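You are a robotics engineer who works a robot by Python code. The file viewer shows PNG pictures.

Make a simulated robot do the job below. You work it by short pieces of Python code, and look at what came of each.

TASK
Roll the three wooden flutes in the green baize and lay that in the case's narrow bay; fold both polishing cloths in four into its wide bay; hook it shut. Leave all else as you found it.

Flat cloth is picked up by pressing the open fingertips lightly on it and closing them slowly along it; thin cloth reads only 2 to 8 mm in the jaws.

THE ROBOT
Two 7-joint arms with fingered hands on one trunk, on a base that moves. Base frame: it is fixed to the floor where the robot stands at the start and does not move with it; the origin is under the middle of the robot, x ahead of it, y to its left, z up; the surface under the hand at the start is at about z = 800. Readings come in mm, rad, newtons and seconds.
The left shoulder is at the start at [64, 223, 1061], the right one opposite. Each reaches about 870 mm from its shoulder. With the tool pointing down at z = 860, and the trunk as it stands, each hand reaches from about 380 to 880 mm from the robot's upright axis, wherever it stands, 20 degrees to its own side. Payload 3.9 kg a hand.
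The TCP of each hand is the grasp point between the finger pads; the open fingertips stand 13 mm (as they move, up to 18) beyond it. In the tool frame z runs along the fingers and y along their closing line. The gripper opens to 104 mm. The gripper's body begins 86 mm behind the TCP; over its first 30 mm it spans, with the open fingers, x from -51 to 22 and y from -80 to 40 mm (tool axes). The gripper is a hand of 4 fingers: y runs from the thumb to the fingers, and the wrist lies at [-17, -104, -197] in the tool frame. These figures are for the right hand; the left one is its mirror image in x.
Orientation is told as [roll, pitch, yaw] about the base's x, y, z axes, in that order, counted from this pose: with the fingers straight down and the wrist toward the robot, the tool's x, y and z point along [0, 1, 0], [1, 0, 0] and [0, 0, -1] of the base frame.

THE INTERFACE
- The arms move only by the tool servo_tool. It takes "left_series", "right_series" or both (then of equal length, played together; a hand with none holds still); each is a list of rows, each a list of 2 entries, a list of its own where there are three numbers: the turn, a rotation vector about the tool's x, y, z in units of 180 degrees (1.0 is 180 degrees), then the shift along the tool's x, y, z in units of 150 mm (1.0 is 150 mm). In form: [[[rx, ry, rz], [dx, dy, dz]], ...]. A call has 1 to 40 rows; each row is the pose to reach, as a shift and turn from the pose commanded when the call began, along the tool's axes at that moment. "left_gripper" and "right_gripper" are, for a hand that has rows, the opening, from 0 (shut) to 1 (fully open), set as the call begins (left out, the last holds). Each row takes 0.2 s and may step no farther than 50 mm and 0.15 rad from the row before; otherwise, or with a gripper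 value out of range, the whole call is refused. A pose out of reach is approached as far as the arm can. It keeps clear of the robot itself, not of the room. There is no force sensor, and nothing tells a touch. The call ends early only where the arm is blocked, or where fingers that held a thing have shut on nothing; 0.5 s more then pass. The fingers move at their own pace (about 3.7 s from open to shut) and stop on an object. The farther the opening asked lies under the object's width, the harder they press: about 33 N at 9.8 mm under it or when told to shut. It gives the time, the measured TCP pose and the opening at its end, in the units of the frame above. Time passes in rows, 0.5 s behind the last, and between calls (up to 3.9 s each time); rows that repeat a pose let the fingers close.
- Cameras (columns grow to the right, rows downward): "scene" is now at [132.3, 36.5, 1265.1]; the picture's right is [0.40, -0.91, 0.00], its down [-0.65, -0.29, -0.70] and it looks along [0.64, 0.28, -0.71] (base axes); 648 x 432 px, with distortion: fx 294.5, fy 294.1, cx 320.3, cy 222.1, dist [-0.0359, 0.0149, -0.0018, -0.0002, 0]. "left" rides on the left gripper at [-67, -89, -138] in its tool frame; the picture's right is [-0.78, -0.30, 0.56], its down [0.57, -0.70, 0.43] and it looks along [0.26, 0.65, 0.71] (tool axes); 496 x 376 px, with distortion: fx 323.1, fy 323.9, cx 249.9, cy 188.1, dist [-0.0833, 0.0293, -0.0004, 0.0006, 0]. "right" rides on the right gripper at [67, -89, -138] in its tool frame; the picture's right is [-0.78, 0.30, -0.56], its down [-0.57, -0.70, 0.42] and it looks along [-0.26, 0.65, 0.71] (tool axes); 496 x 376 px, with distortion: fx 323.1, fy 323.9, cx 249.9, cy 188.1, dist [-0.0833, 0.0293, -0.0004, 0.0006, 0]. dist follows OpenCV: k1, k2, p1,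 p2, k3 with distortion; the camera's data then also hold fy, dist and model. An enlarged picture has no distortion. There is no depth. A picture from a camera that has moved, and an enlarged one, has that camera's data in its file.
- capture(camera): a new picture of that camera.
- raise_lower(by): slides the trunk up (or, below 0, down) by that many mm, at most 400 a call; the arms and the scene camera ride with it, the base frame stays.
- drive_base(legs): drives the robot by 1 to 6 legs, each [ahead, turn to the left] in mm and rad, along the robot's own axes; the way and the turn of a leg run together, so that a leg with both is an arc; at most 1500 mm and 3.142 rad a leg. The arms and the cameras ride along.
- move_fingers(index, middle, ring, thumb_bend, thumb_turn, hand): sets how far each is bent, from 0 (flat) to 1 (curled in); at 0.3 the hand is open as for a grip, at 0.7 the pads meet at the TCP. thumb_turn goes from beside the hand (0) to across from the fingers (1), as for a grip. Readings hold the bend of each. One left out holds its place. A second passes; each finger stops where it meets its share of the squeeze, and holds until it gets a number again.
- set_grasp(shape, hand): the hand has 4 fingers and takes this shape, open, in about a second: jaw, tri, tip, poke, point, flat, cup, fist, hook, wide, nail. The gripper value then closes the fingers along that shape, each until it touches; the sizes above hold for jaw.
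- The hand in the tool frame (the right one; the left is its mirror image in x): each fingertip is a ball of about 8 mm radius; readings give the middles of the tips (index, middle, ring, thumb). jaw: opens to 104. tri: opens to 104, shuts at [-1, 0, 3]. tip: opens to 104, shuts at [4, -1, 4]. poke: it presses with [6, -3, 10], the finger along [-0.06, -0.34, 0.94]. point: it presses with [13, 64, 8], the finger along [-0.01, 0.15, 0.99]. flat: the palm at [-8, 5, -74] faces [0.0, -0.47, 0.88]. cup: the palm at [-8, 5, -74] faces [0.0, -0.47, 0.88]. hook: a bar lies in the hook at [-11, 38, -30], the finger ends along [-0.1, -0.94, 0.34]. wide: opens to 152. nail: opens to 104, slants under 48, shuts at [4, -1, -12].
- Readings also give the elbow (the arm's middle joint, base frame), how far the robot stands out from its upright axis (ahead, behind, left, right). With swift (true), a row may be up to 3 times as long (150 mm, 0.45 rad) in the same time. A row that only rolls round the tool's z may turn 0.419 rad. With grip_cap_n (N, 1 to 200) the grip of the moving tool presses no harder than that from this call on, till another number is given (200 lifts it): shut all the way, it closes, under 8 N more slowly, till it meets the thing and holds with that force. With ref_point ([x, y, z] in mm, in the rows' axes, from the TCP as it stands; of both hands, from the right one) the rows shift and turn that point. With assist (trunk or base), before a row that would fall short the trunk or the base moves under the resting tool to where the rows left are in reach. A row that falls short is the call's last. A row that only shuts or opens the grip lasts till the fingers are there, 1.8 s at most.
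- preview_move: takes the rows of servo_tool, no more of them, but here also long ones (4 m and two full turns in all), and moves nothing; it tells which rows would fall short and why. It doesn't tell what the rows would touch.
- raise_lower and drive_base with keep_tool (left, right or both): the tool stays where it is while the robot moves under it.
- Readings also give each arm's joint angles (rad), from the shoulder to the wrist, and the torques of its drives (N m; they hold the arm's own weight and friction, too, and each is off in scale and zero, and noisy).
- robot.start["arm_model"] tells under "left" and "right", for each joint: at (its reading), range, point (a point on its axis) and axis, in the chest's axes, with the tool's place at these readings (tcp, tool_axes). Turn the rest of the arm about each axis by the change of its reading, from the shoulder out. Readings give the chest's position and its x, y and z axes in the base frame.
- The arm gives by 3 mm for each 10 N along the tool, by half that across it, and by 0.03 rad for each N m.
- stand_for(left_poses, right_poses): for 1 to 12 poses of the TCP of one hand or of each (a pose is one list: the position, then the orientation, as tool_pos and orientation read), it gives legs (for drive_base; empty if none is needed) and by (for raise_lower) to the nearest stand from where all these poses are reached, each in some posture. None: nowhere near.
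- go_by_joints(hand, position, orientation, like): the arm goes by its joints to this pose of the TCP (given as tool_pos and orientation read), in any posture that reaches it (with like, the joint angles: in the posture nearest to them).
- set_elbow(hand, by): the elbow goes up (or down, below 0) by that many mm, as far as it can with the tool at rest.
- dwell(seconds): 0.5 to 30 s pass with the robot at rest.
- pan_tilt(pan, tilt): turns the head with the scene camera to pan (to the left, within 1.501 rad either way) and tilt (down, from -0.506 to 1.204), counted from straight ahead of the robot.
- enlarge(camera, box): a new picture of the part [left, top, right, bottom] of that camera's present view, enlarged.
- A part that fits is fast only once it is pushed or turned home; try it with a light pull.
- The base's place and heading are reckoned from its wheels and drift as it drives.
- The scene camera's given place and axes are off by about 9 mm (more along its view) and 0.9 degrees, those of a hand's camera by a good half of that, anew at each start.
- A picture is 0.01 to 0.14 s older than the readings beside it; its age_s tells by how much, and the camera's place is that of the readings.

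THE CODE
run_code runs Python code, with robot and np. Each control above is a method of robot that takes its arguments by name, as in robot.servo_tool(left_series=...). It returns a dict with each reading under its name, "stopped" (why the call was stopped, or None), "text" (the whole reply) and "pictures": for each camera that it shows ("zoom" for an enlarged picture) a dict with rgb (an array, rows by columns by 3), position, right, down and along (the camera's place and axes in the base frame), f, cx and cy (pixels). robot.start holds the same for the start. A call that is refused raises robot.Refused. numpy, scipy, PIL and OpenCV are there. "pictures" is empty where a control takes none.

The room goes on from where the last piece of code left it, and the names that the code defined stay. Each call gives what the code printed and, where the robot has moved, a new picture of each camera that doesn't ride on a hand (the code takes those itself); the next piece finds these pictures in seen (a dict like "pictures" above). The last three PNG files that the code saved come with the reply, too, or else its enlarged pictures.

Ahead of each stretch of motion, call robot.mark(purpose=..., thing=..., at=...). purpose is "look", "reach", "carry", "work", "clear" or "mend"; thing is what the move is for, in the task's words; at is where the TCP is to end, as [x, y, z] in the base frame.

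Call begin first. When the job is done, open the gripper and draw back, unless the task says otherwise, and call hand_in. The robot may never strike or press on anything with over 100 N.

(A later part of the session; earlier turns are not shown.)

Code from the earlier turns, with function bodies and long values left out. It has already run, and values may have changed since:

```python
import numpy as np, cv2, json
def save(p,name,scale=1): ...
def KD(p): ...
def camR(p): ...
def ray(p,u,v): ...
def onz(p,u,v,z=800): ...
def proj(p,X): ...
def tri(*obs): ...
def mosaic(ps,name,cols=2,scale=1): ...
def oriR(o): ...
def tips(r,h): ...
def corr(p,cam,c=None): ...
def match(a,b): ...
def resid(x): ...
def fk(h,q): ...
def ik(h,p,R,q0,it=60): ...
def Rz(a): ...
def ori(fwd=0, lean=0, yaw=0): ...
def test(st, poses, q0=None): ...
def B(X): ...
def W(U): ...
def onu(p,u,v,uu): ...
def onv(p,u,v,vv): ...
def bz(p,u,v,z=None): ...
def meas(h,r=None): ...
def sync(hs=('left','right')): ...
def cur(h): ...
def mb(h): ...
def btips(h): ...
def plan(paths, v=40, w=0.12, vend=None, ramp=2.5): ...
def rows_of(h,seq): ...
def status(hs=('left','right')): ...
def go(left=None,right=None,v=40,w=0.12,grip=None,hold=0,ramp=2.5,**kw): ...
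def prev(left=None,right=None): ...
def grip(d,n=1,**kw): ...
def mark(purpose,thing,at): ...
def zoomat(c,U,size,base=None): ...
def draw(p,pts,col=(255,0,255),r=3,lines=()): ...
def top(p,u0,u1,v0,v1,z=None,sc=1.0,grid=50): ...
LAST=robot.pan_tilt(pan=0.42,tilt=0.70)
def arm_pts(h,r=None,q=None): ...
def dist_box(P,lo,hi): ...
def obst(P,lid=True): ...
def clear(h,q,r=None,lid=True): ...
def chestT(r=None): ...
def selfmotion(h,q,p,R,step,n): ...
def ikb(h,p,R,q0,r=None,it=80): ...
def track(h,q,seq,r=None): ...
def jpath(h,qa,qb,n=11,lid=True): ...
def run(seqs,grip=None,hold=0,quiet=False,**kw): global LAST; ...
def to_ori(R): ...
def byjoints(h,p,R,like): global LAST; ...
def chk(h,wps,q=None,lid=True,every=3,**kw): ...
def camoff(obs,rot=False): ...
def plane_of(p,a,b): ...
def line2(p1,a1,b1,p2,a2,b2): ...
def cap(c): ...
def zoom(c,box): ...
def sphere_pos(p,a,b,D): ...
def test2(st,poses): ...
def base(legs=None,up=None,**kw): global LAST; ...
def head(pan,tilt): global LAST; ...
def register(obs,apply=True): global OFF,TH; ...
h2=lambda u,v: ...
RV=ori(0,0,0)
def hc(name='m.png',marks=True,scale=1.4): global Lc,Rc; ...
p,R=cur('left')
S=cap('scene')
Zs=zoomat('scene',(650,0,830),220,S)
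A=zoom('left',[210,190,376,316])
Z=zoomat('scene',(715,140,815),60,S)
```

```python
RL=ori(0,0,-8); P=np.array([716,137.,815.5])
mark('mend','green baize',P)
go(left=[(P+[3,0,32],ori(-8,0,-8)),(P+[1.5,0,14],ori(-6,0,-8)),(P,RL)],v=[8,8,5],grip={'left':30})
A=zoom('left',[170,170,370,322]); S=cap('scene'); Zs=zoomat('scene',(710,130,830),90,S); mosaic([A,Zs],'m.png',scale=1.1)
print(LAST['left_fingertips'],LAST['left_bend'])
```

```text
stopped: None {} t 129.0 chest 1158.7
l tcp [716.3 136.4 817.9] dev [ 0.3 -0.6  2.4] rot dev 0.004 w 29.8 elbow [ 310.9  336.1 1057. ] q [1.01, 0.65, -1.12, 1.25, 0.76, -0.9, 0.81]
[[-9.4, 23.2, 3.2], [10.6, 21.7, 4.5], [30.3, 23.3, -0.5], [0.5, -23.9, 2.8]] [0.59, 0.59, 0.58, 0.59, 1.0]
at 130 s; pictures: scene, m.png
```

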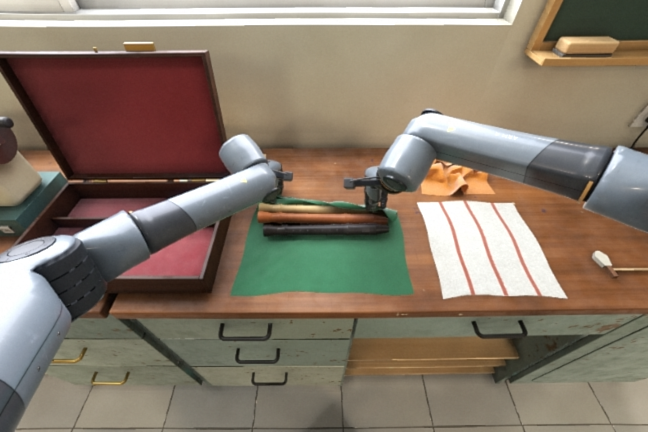

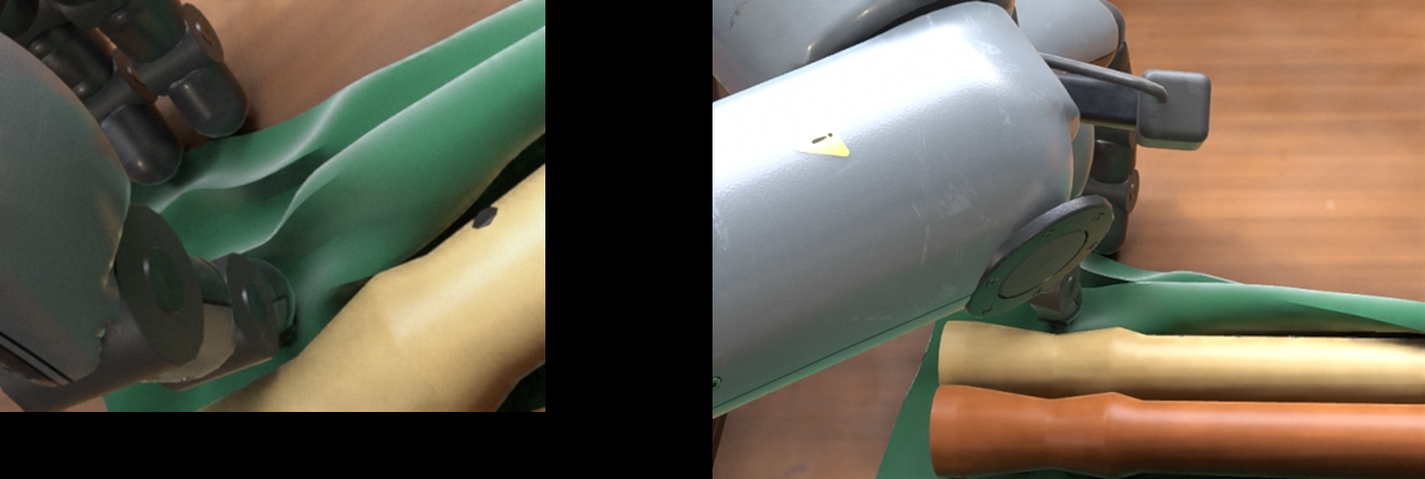

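```python
def fing(h,b,t=None,**kw):
    global LAST
    LAST=robot.move_fingers(hand=h,index=b,middle=b,ring=b,thumb_bend=b if t is None else t,**kw); print(LAST['stopped'],LAST[h+'_width'],LAST[h+'_fingertips'],LAST[h+'_bend'],mb(h)[0]-cur(h)[0])
mark('work','green baize',P)
fing('left',0.65); A=zoom('left',[170,170,370,322])
fing('left',0.72); A2=zoom('left',[170,170,370,322]); mosaic([A,A2],'m.png',scale=1.3)
```

```text
None 14.8 [[-7.3, 12.9, 3.9], [11.6, 14.3, 3.1], [30.1, 13.9, 0.3], [1.0, -15.1, 3.7]] [0.66, 0.65, 0.65, 0.63, 1.0] [ 0.8 -1.1  2.3]
None 1.1 [[-8.2, 10.6, 4.3], [11.1, 5.2, 0.4], [30.2, 3.6, -3.0], [-2.4, -6.0, 3.0]] [0.69, 0.72, 0.72, 0.7, 1.0] [-0.6 -0.4  2.3]
at 133 s; pictures: scene, m.png
```

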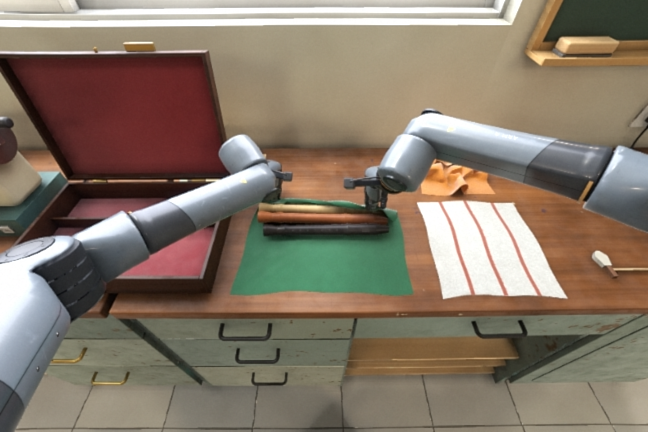

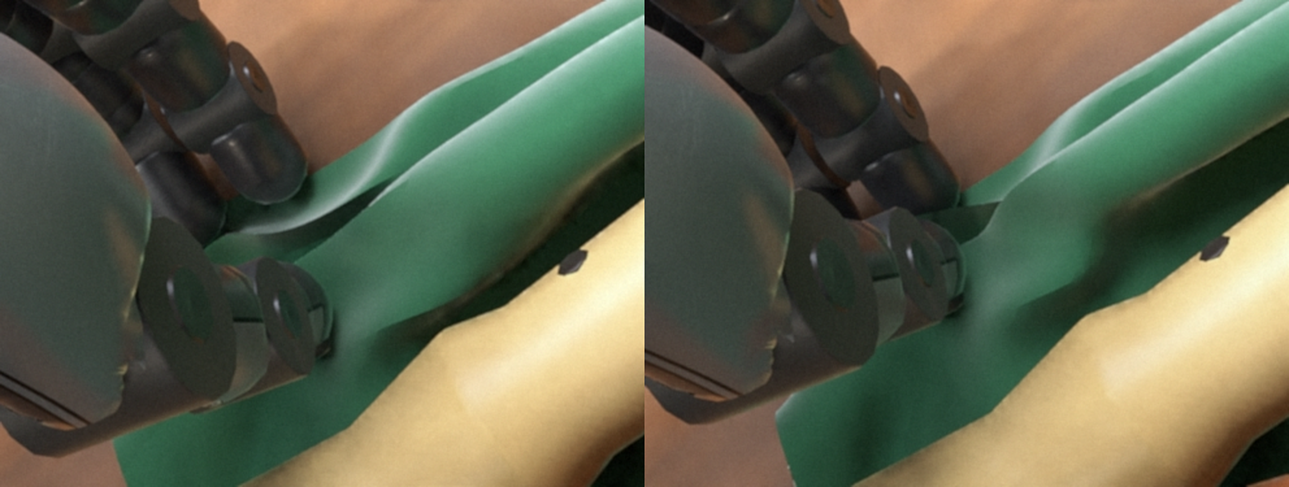

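```python
fing('left',0.76,0.73)
go(left=[((714,138,835),ori(-2,0,-7)),((700,143,856),ori(-4,0,-5))],v=9)
print(LAST['left_fingertips'],LAST['left_bend'])
A=zoom('left',[170,170,370,322]); S=cap('scene'); Zs=zoomat('scene',(690,100,830),130,S); mosaic([A,Zs],'m.png',scale=1.1)
```

```text
None 1.3 [[-6.9, 8.1, 3.6], [10.9, -1.5, -5.8], [29.0, -3.8, -9.7], [-2.4, -6.6, 2.9]] [0.7, 0.75, 0.76, 0.7, 1.0] [-0.4 -0.5  2.8]
stopped: None {} t 136.7 chest 1158.6
l tcp [700.1 142.6 855.7] dev [ 0.1 -0.4 -0.3] rot dev 0.006 w 0.8 elbow [ 311.5  349.8 1074. ] q [1.04, 0.71, -1.07, 1.35, 0.84, -1.06, 0.82]
[[-7.6, 4.8, -0.4], [11.3, -3.3, -6.7], [29.0, -3.8, -9.7], [-1.0, -9.9, 2.9]] [0.72, 0.76, 0.76, 0.69, 1.0]
at 137 s; pictures: scene, m.png
```

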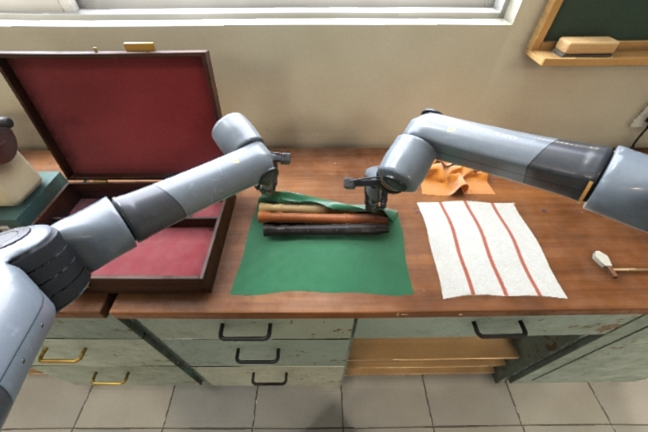

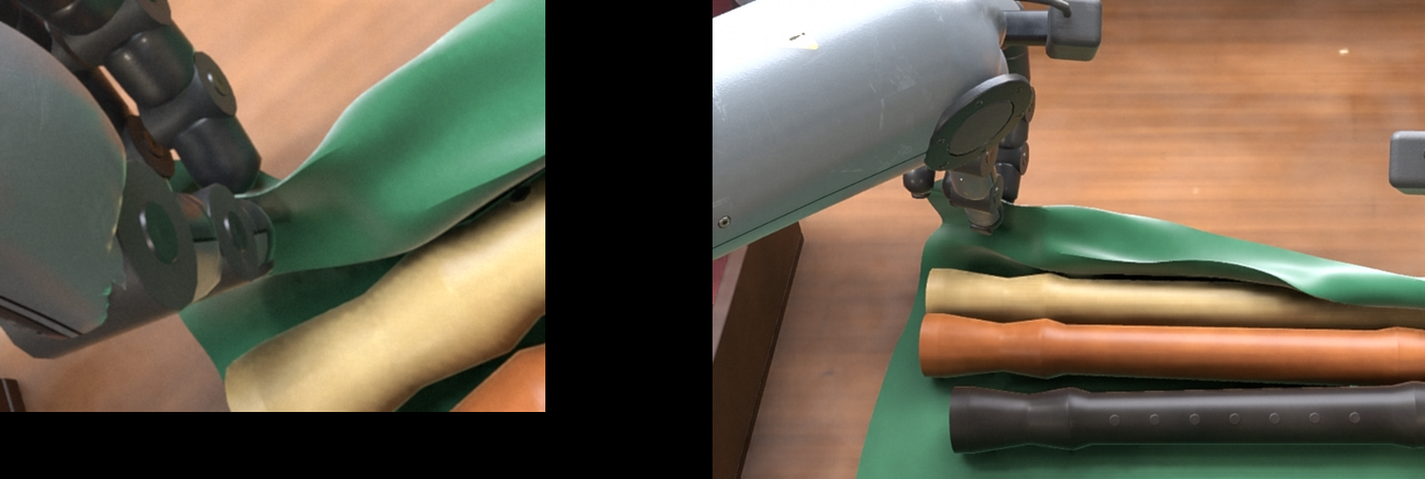

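```python
mark('work','green baize',(632,155,855))
go(left=[((678,149,863),ori(-5,0,-3)),((652,153,860),ori(-6,0,0)),((632,155,855),ori(-6,0,0))],v=9)
print(LAST['left_fingertips'])
hc()
S=cap('scene'); Zs=zoomat('scene',(650,0,830),220,S); save(Zs,'z.png',1.5)
```

```text
stopped: None {} t 139.1 chest 1159.1
l tcp [632.  154.6 855.2] dev [-0.  -0.4  0.2] rot dev 0.003 w 0.8 elbow [ 278.9  396.8 1070. ] q [0.92, 0.88, -1.06, 1.69, 0.77, -1.19, 1.04]
[[-7.6, 4.8, -0.4], [11.3, -3.3, -6.7], [29.0, -3.8, -9.7], [-1.0, -9.9, 2.9]]
at 139 s; pictures: scene, m.png, z.png
```

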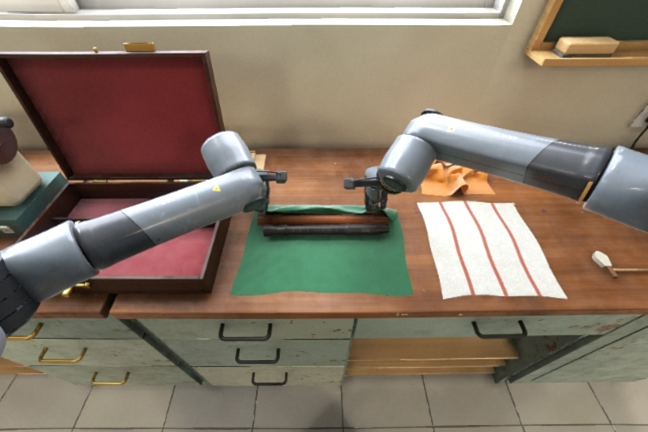

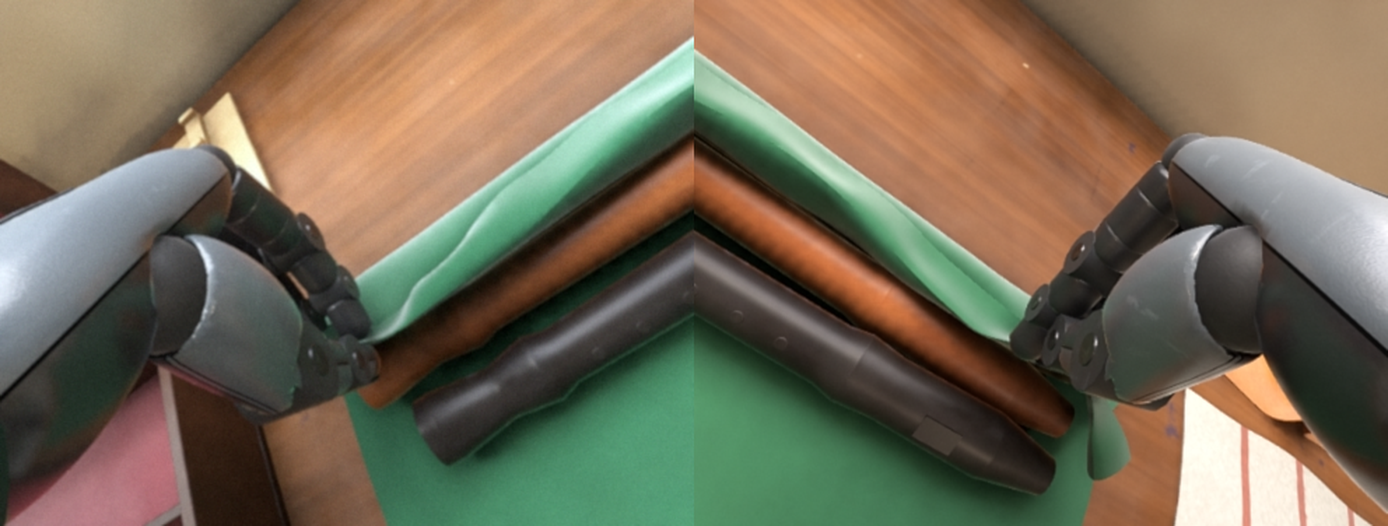

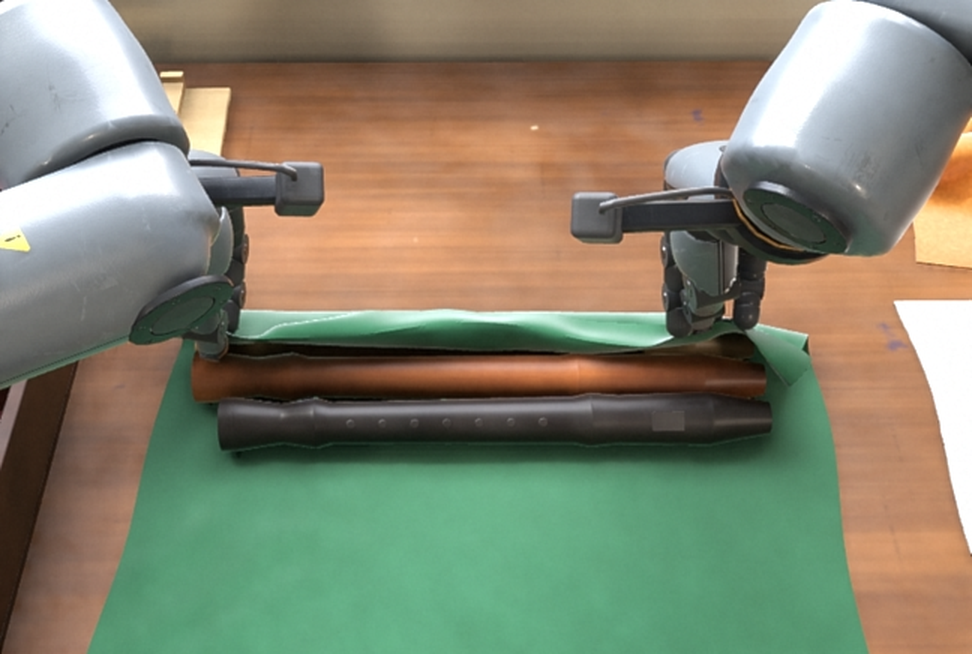

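```python
A=zoom('left',[230,20,496,270]); Bq=zoom('right',[0,20,266,270]); mosaic([A,Bq],'m.png',scale=1.4)
Z=zoomat('scene',(640,90,830),110,S); Z2_=zoomat('scene',(640,-100,830),110,S); mosaic([Z,Z2_],'z.png')
print('back edge',bz(Zs,450/1.5,311/1.5,826),'crest',bz(Zs,480/1.5,340/1.5,835),'near edge',bz(S,232,296,799),bz(S,320,293,799),bz(S,413,295,799))
for n,a,b in [('orange',(193,378),(765,378)),('black',(220,425),(770,415))]: print(n,bz(Zs,a[0]/1.5,a[1]/1.5,815),bz(Zs,b[0]/1.5,b[1]/1.5,815))
```

```text
back edge [668.   21.1 826. ] crest [636.    4.1 835. ] near edge [428.  196.1 799. ] [434.   12.2 799. ] [ 427.1 -182.3  799. ]
orange [626.8 166.7 815. ] [ 623.9 -157.   815. ]
black [592.  147.1 815. ] [ 596.5 -155.4  815. ]
at 139 s; pictures: m.png, z.png
```

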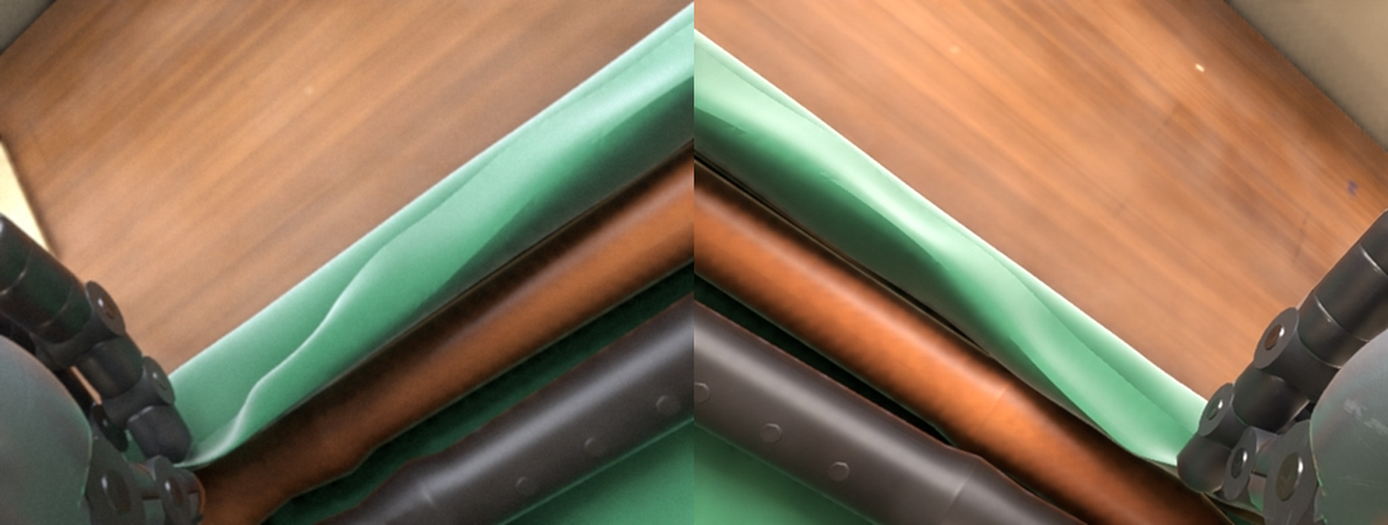

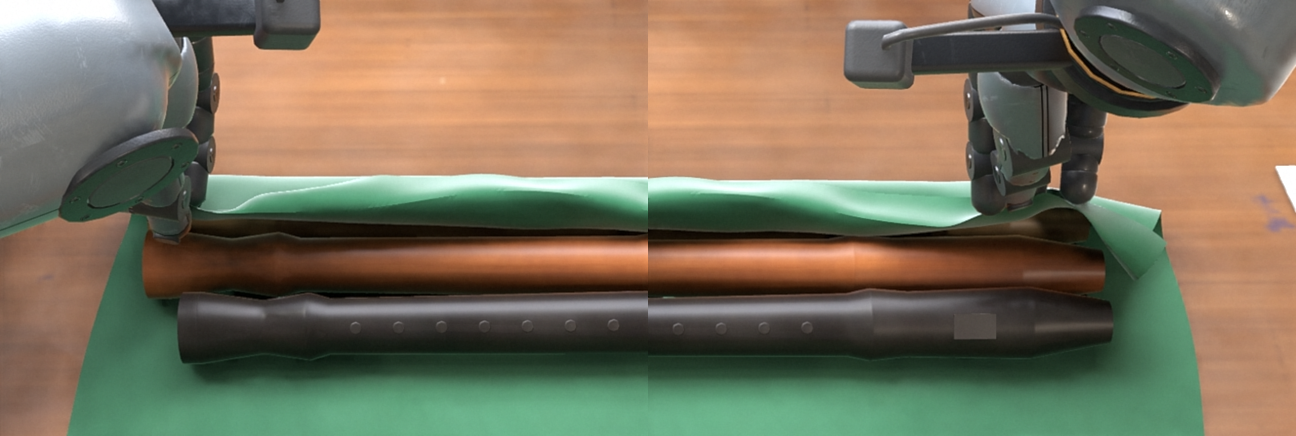

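```python
mark('work','green baize',(598,166,854))
go(left=[((612,160,854),ori(-6,0,0)),((598,166,854),ori(-6,0,0))],right=[((607,-114,853),RV),((594,-118,850),RV)],v=7)
hc()
S=cap('scene'); Zs=zoomat('scene',(630,0,830),220,S); save(Zs,'z.png',1.5)
```

```text
stopped: None {} t 141.2 chest 1159.3
l tcp [597.9 164.7 853.5] dev [-0.1 -1.3 -0.5] rot dev 0.003 w 1.0 elbow [ 257.7  420.6 1072.9] q [0.86, 0.97, -1.05, 1.84, 0.74, -1.2, 1.1]
r tcp [ 593.7 -116.5  850. ] dev [-0.3  1.5  0. ] rot dev 0.003 w 0.0 elbow [ 295.  -396.5 1151. ] q [1.22, 1.01, -1.33, 1.63, -2.22, 1.0, -2.05]
at 141 s; pictures: scene, m.png, z.png
```

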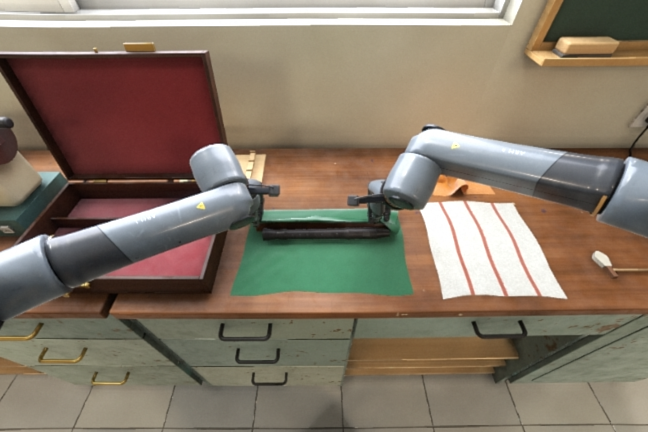

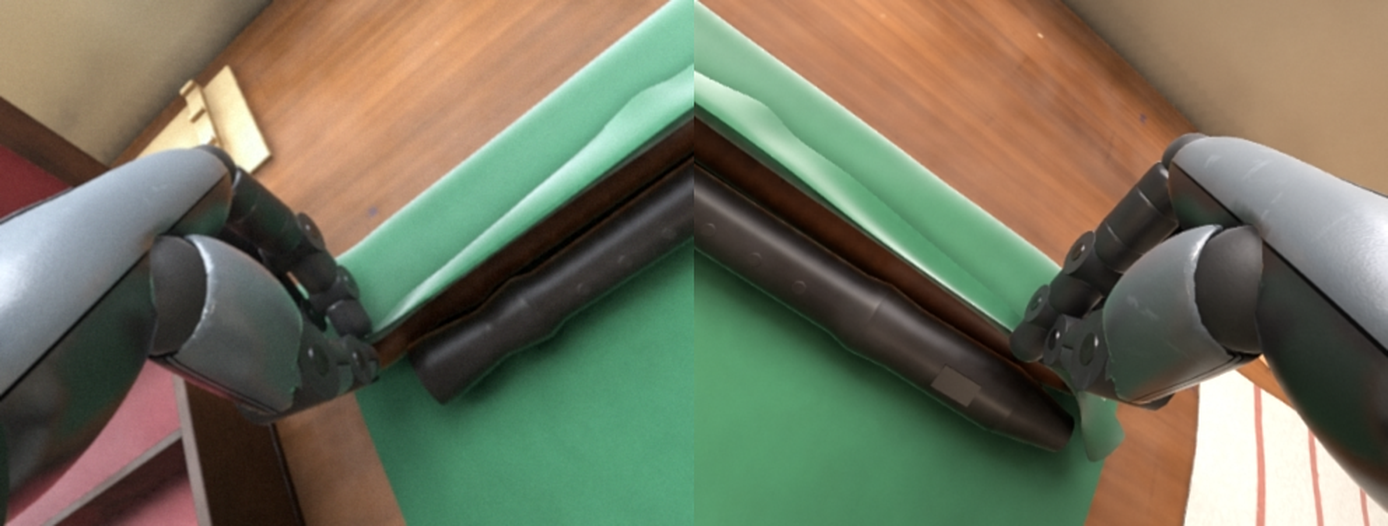

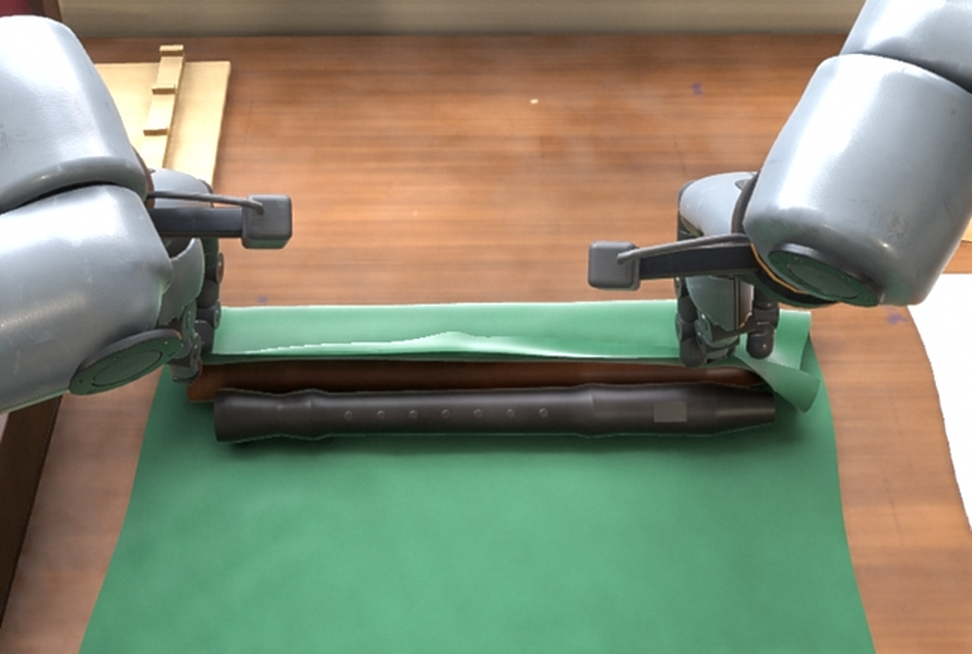

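```python
mark('clear','green baize',(560,150,890))
pl,Rl=cur('left'); pr,Rr=cur('right')
run({'left':[(pl+[-d,0,0],Rl) for d in (1,3,6,9,11)],'right':[(pr+[-d,0,0],Rr) for d in (1,3,6,9,11)]},{'left':26,'right':26},quiet=True)
go(left=[(pl+[-16,0,14],Rl),((540,150,890),RV)],right=[(pr+[-16,0,14],Rr),((540,-130,890),RV)],v=[10,25],grip={'left':56,'right':56})
hc()
S=cap('scene'); Zs=zoomat('scene',(600,0,830),220,S); save(Zs,'z.png',1.5)
```

```text
stopped: None {} t 144.4 chest 1159.3
l tcp [539.5 149.5 890.7] dev [-0.5 -0.5  0.7] rot dev 0.005 w 53.8 elbow [ 228.9  448.3 1079. ] q [0.77, 1.09, -1.01, 2.16, 0.59, -1.29, 1.26]
r tcp [ 539.4 -128.6  890.1] dev [-0.6  1.4  0.1] rot dev 0.003 w 54.7 elbow [ 265.6 -430.5 1178. ] q [1.24, 1.19, -1.3, 1.9, -2.18, 1.08, -1.97]
at 144 s; pictures: scene, m.png, z.png
```

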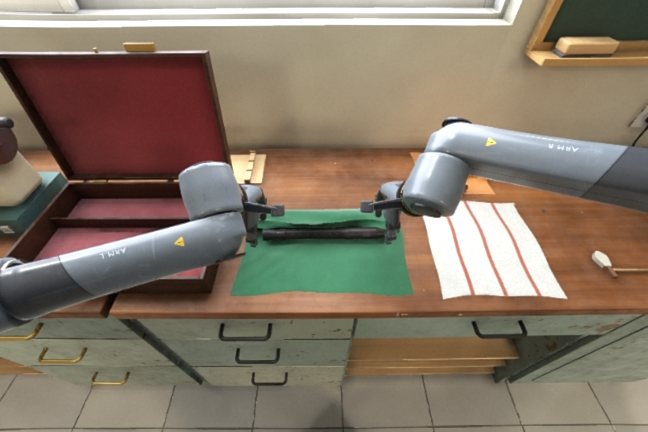

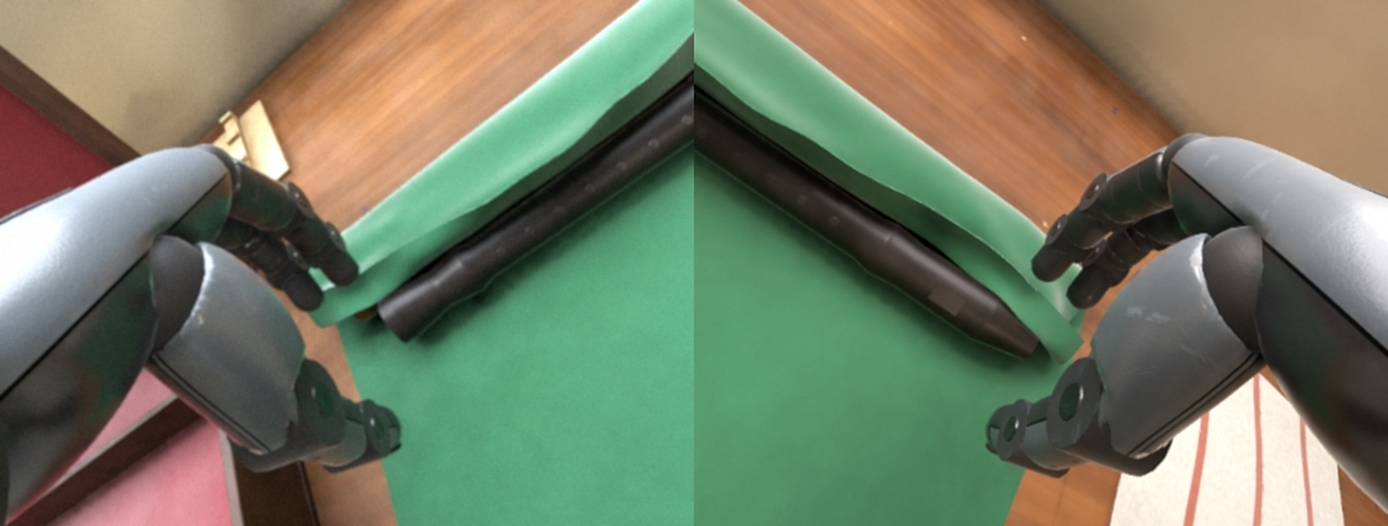

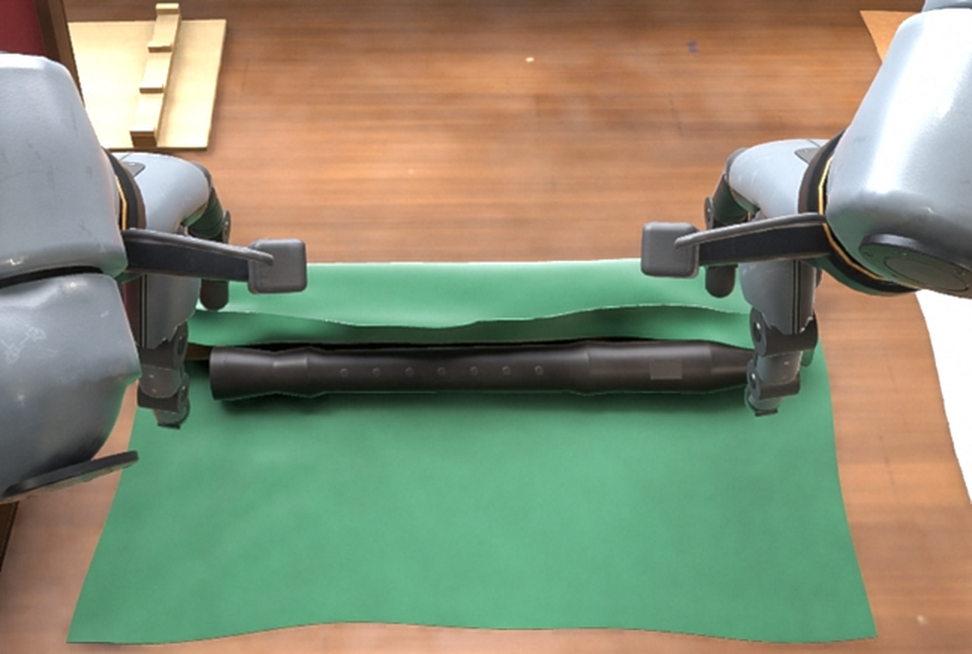

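```python
for x_ in (150,200,260,330,640,700,760): 
    col=Zs['rgb'][:,int(x_/1.5)].astype(int); g=(col[:,1]-col[:,0])>20; y=np.where(g)[0].max(); print(bz(Zs,x_/1.5,y+0.5,799))
PL=np.array([463,135,815.5]); PR=np.array([461,-128,811.5])
mark('reach','green baize',PL)
go(left=[(PL+[10,3,35],RV),(PL+[0,0,9],RV),(PL,RV)],right=[(PR+[10,0,35],RV),(PR+[0,0,9],RV),(PR,RV)],v=[30,14,5],grip={'left':50,'right':50})
hc(); print(LAST['left_bend'],LAST['right_bend'])
```

```text
[428.6 161.  799. ]
[430.8 137.6 799. ]
[434.5 109.4 799. ]
[438.9  76.3 799. ]
[434.6 -72.1 799. ]
[ 431.2 -100.4  799. ]
[ 427.8 -128.5  799. ]
stopped: None {} t 146.4 chest 1159.3
l tcp [463.  134.8 816.9] dev [ 0.  -0.2  1.4] rot dev 0.005 w 49.3 elbow [ 193.3  456.  1044.9] q [0.58, 1.09, -1.15, 2.28, 0.28, -1.28, 1.43]
r tcp [ 460.6 -127.5  812.7] dev [-0.4  0.5  1.2] rot dev 0.003 w 49.1 elbow [ 250.7 -441.9 1147.9] q [1.1, 1.2, -1.38, 2.11, -2.46, 1.1, -1.72]
[0.51, 0.51, 0.51, 0.5, 1.0] [0.51, 0.51, 0.51, 0.51, 1.0]
at 146 s; pictures: scene, m.png
```

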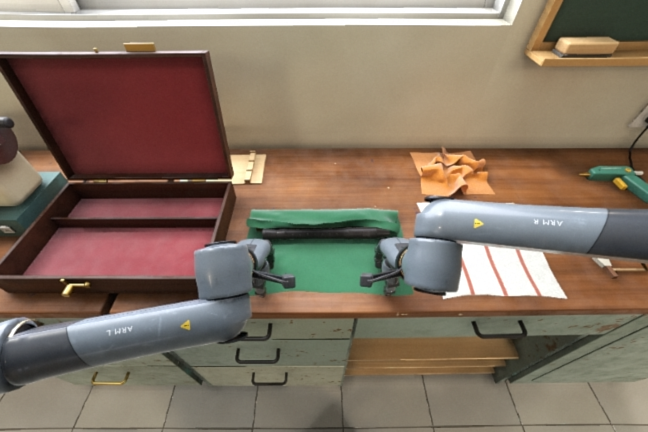

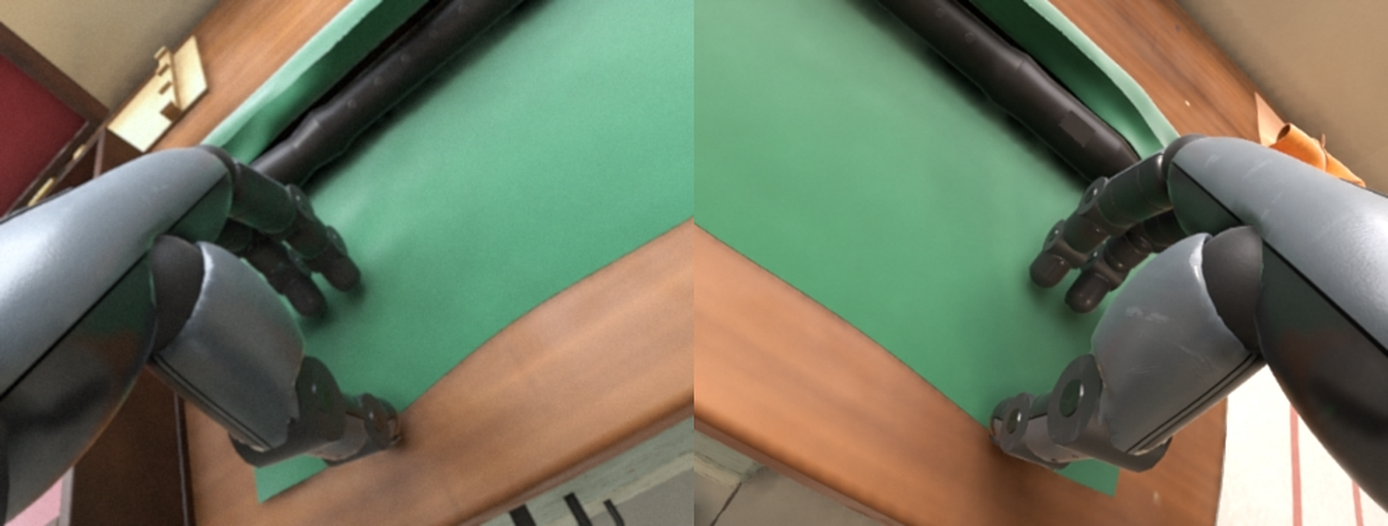

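```python
PL[2]=814.5; PR[2]=810.5
run({'left':[(PL,RV)],'right':[(PR,RV)]})
mark('work','green baize',PL)
try:
    r=robot.move_fingers(hand='both',index=.61,middle=.61,ring=.61,thumb_bend=.61); LAST=r; both=True
except Exception as e:
    print('refused',e); both=False
    fing('left',0.61); fing('right',0.61)
A=zoom('left',[170,170,370,322]); Bq=zoom('right',[126,170,326,322]); mosaic([A,Bq],'m.png',scale=1.3)
```

```text
stopped: None {} t 147.1 chest 1159.3
l tcp [463.  134.7 816.7] dev [-0.  -0.3  2.2] rot dev 0.004 w 49.6 elbow [ 193.3  456.  1044.9] q [0.58, 1.09, -1.15, 2.27, 0.28, -1.28, 1.43]
r tcp [ 460.6 -127.4  812.5] dev [-0.4  0.6  2. ] rot dev 0.003 w 49.6 elbow [ 251.1 -440.9 1148.1] q [1.09, 1.2, -1.38, 2.11, -2.47, 1.1, -1.72]
refused name a hand and at least one of index, middle, ring, thumb_bend, thumb_turn, and nothing else
None 27.7 [[-8.7, 20.8, 3.5], [11.4, 19.2, 4.1], [31.3, 20.4, -1.1], [-1.6, -20.8, 3.6]] [0.59, 0.61, 0.61, 0.6, 1.0] [ 0.9 -1.1  2.4]
None 27.4 [[8.1, 21.0, 3.3], [-11.5, 19.7, 3.5], [-31.4, 20.9, 0.3], [2.1, -21.2, 2.4]] [0.6, 0.6, 0.61, 0.6, 1.0] [0.3 1.3 2.5]
at 149 s; pictures: scene, m.png
```

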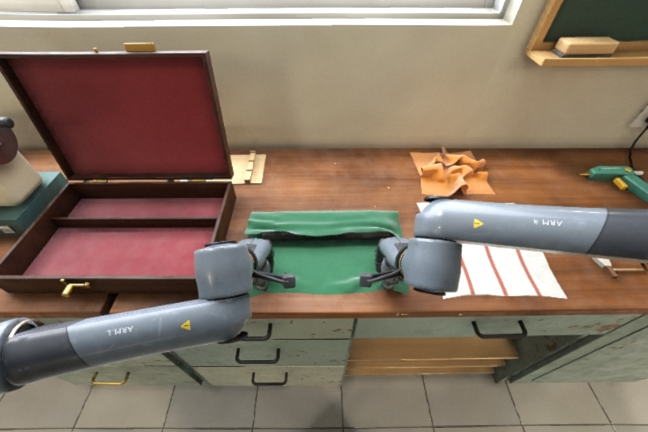

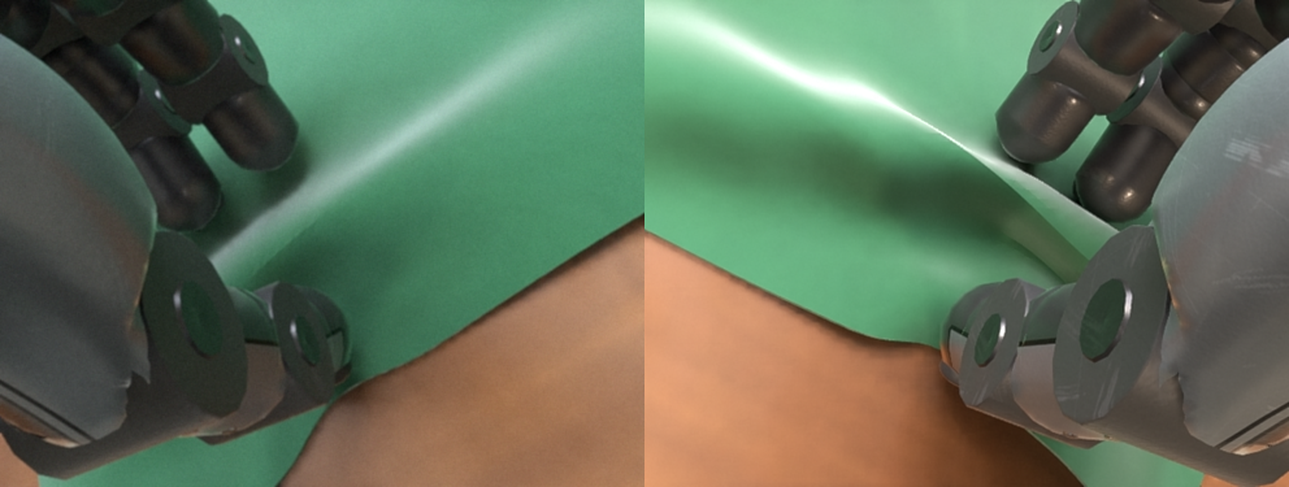

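```python
def pinch(h,i=0.75,m=0.74,rg=0.70,t=0.73):
    global LAST
    LAST=robot.move_fingers(hand=h,index=i,middle=m,ring=rg,thumb_bend=t); print(LAST['stopped'],LAST[h+'_width'],LAST[h+'_fingertips'],LAST[h+'_bend'],mb(h)[0]-cur(h)[0])
pinch('left'); pinch('right')
A=zoom('left',[170,170,370,322]); Bq=zoom('right',[126,170,326,322]); mosaic([A,Bq],'m.png',scale=1.3)
```

```text
None 0.6 [[-8.0, 8.4, 1.6], [12.1, 2.3, -2.1], [29.5, 8.2, 0.6], [-4.8, -6.2, 2.2]] [0.71, 0.73, 0.7, 0.71, 0.99] [-0.2 -0.7  1.3]
None 0.0 [[6.8, 5.7, -0.3], [-10.8, 1.2, -3.0], [-30.2, 8.5, 0.9], [3.8, -8.1, 3.7]] [0.72, 0.74, 0.7, 0.7, 1.0] [0.  1.3 2.5]
at 152 s; pictures: scene, m.png
```

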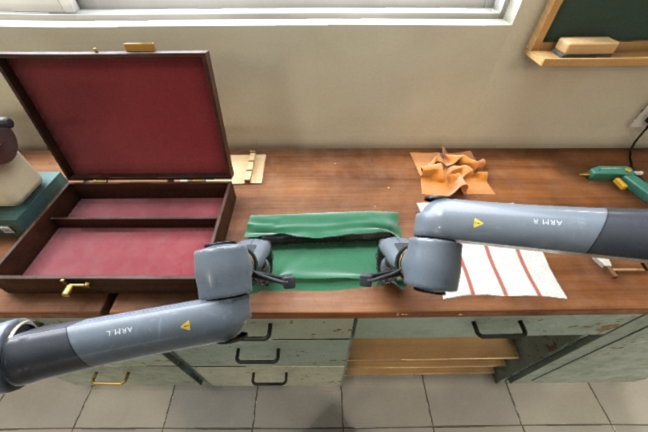

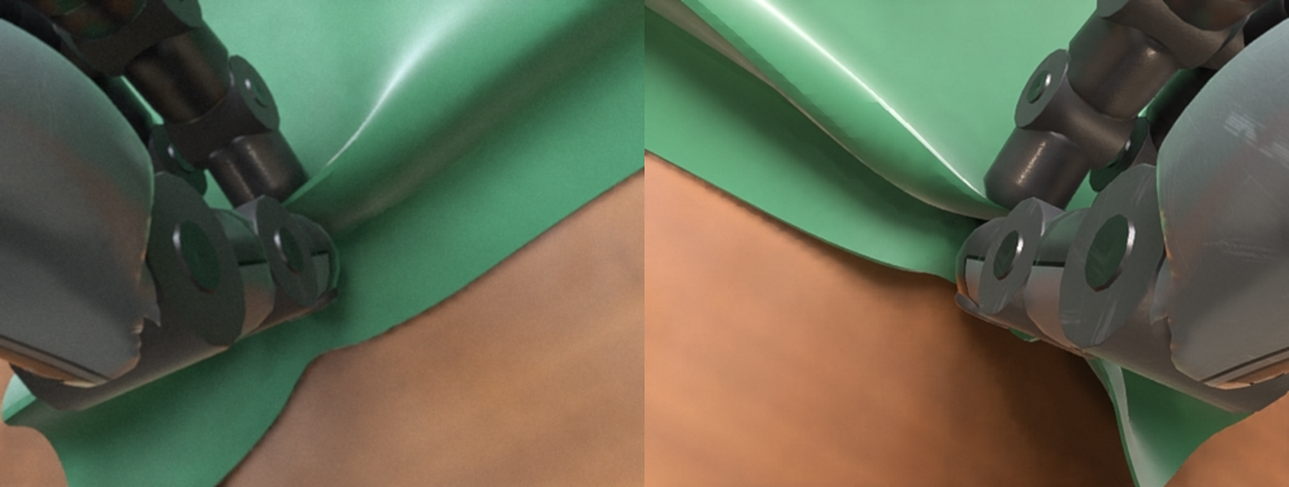

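```python
S=cap('scene'); Zs=zoomat('scene',(560,0,830),220,S)
def both(pts,vl,vr,R=None,dz=-4,du=-2,**kw):
    Rs=[RV if len(p)<3 else ori(p[2]) for p in pts]
    return go(left=[((p[0],vl,p[1]),R_) for p,R_ in zip(pts,Rs)],right=[((p[0]+du,vr,p[1]+dz),R_) for p,R_ in zip(pts,Rs)],**kw)
mark('work','green baize',(530,135,890))
both([(468,845),(495,878),(530,892)],135,-128,v=[10,16,16])
hc(); S=cap('scene'); Z=zoomat('scene',(560,0,830),220,S); mosaic([Zs,Z],'z.png')
```

```text
stopped: None {} t 154.6 chest 1158.5
l tcp [530.1 134.5 891.9] dev [ 0.1 -0.5 -0.1] rot dev 0.003 w 0.8 elbow [ 233.6  443.3 1074. ] q [0.77, 1.07, -1.02, 2.19, 0.57, -1.34, 1.29]
r tcp [ 527.6 -127.4  888.2] dev [-0.4  0.6  0.2] rot dev 0.004 w 0.0 elbow [ 262.4 -433.4 1177. ] q [1.23, 1.2, -1.29, 1.94, -2.2, 1.1, -1.95]
at 155 s; pictures: scene, m.png, z.png
```

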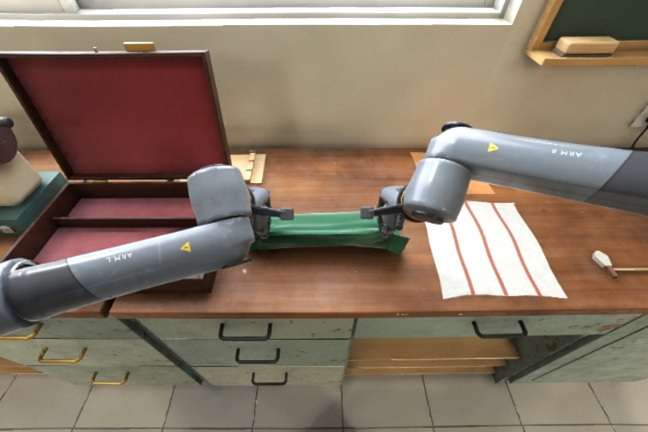

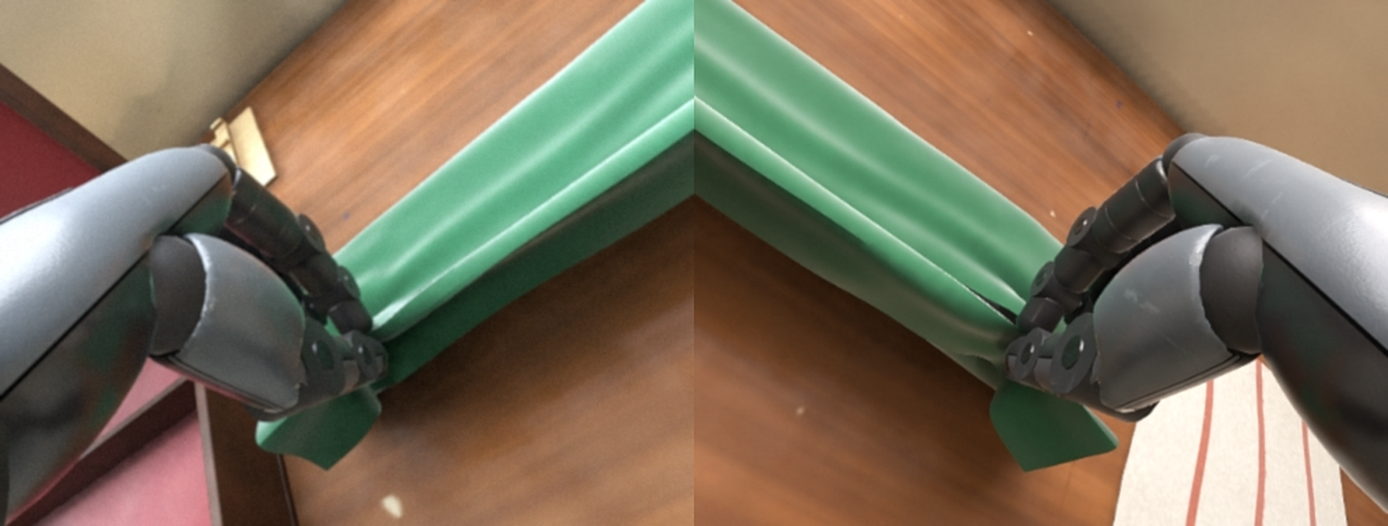

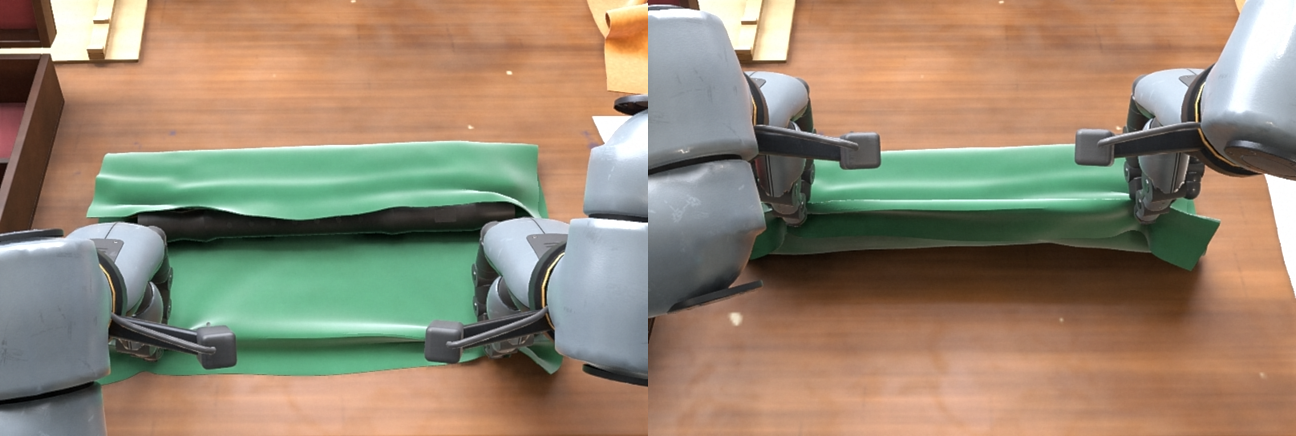

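```python
print('back',bz(Zs,320,146,826),'black',bz(Zs,320,225,812))
mark('work','green baize',(625,135,862))
both([(570,895),(603,878),(625,862)],135,-128,v=14)
hc(); S=cap('scene'); Z=zoomat('scene',(600,0,830),220,S); save(Z,'z.png',1.5)
```

```text
back [640.2   1.5 826. ] black [565.7   2.5 812. ]
stopped: None {} t 157.2 chest 1157.9
l tcp [625.  134.1 862.3] dev [-0.  -0.9  0.3] rot dev 0.002 w 0.8 elbow [ 273.7  399.9 1061.9] q [0.89, 0.88, -1.07, 1.78, 0.61, -1.18, 1.15]
r tcp [ 623.1 -127.1  858.6] dev [0.1 0.9 0.6] rot dev 0.003 w 0.0 elbow [ 300.3 -390.9 1149.2] q [1.23, 0.99, -1.3, 1.52, -2.15, 0.97, -2.15]
at 157 s; pictures: scene, m.png, z.png
```

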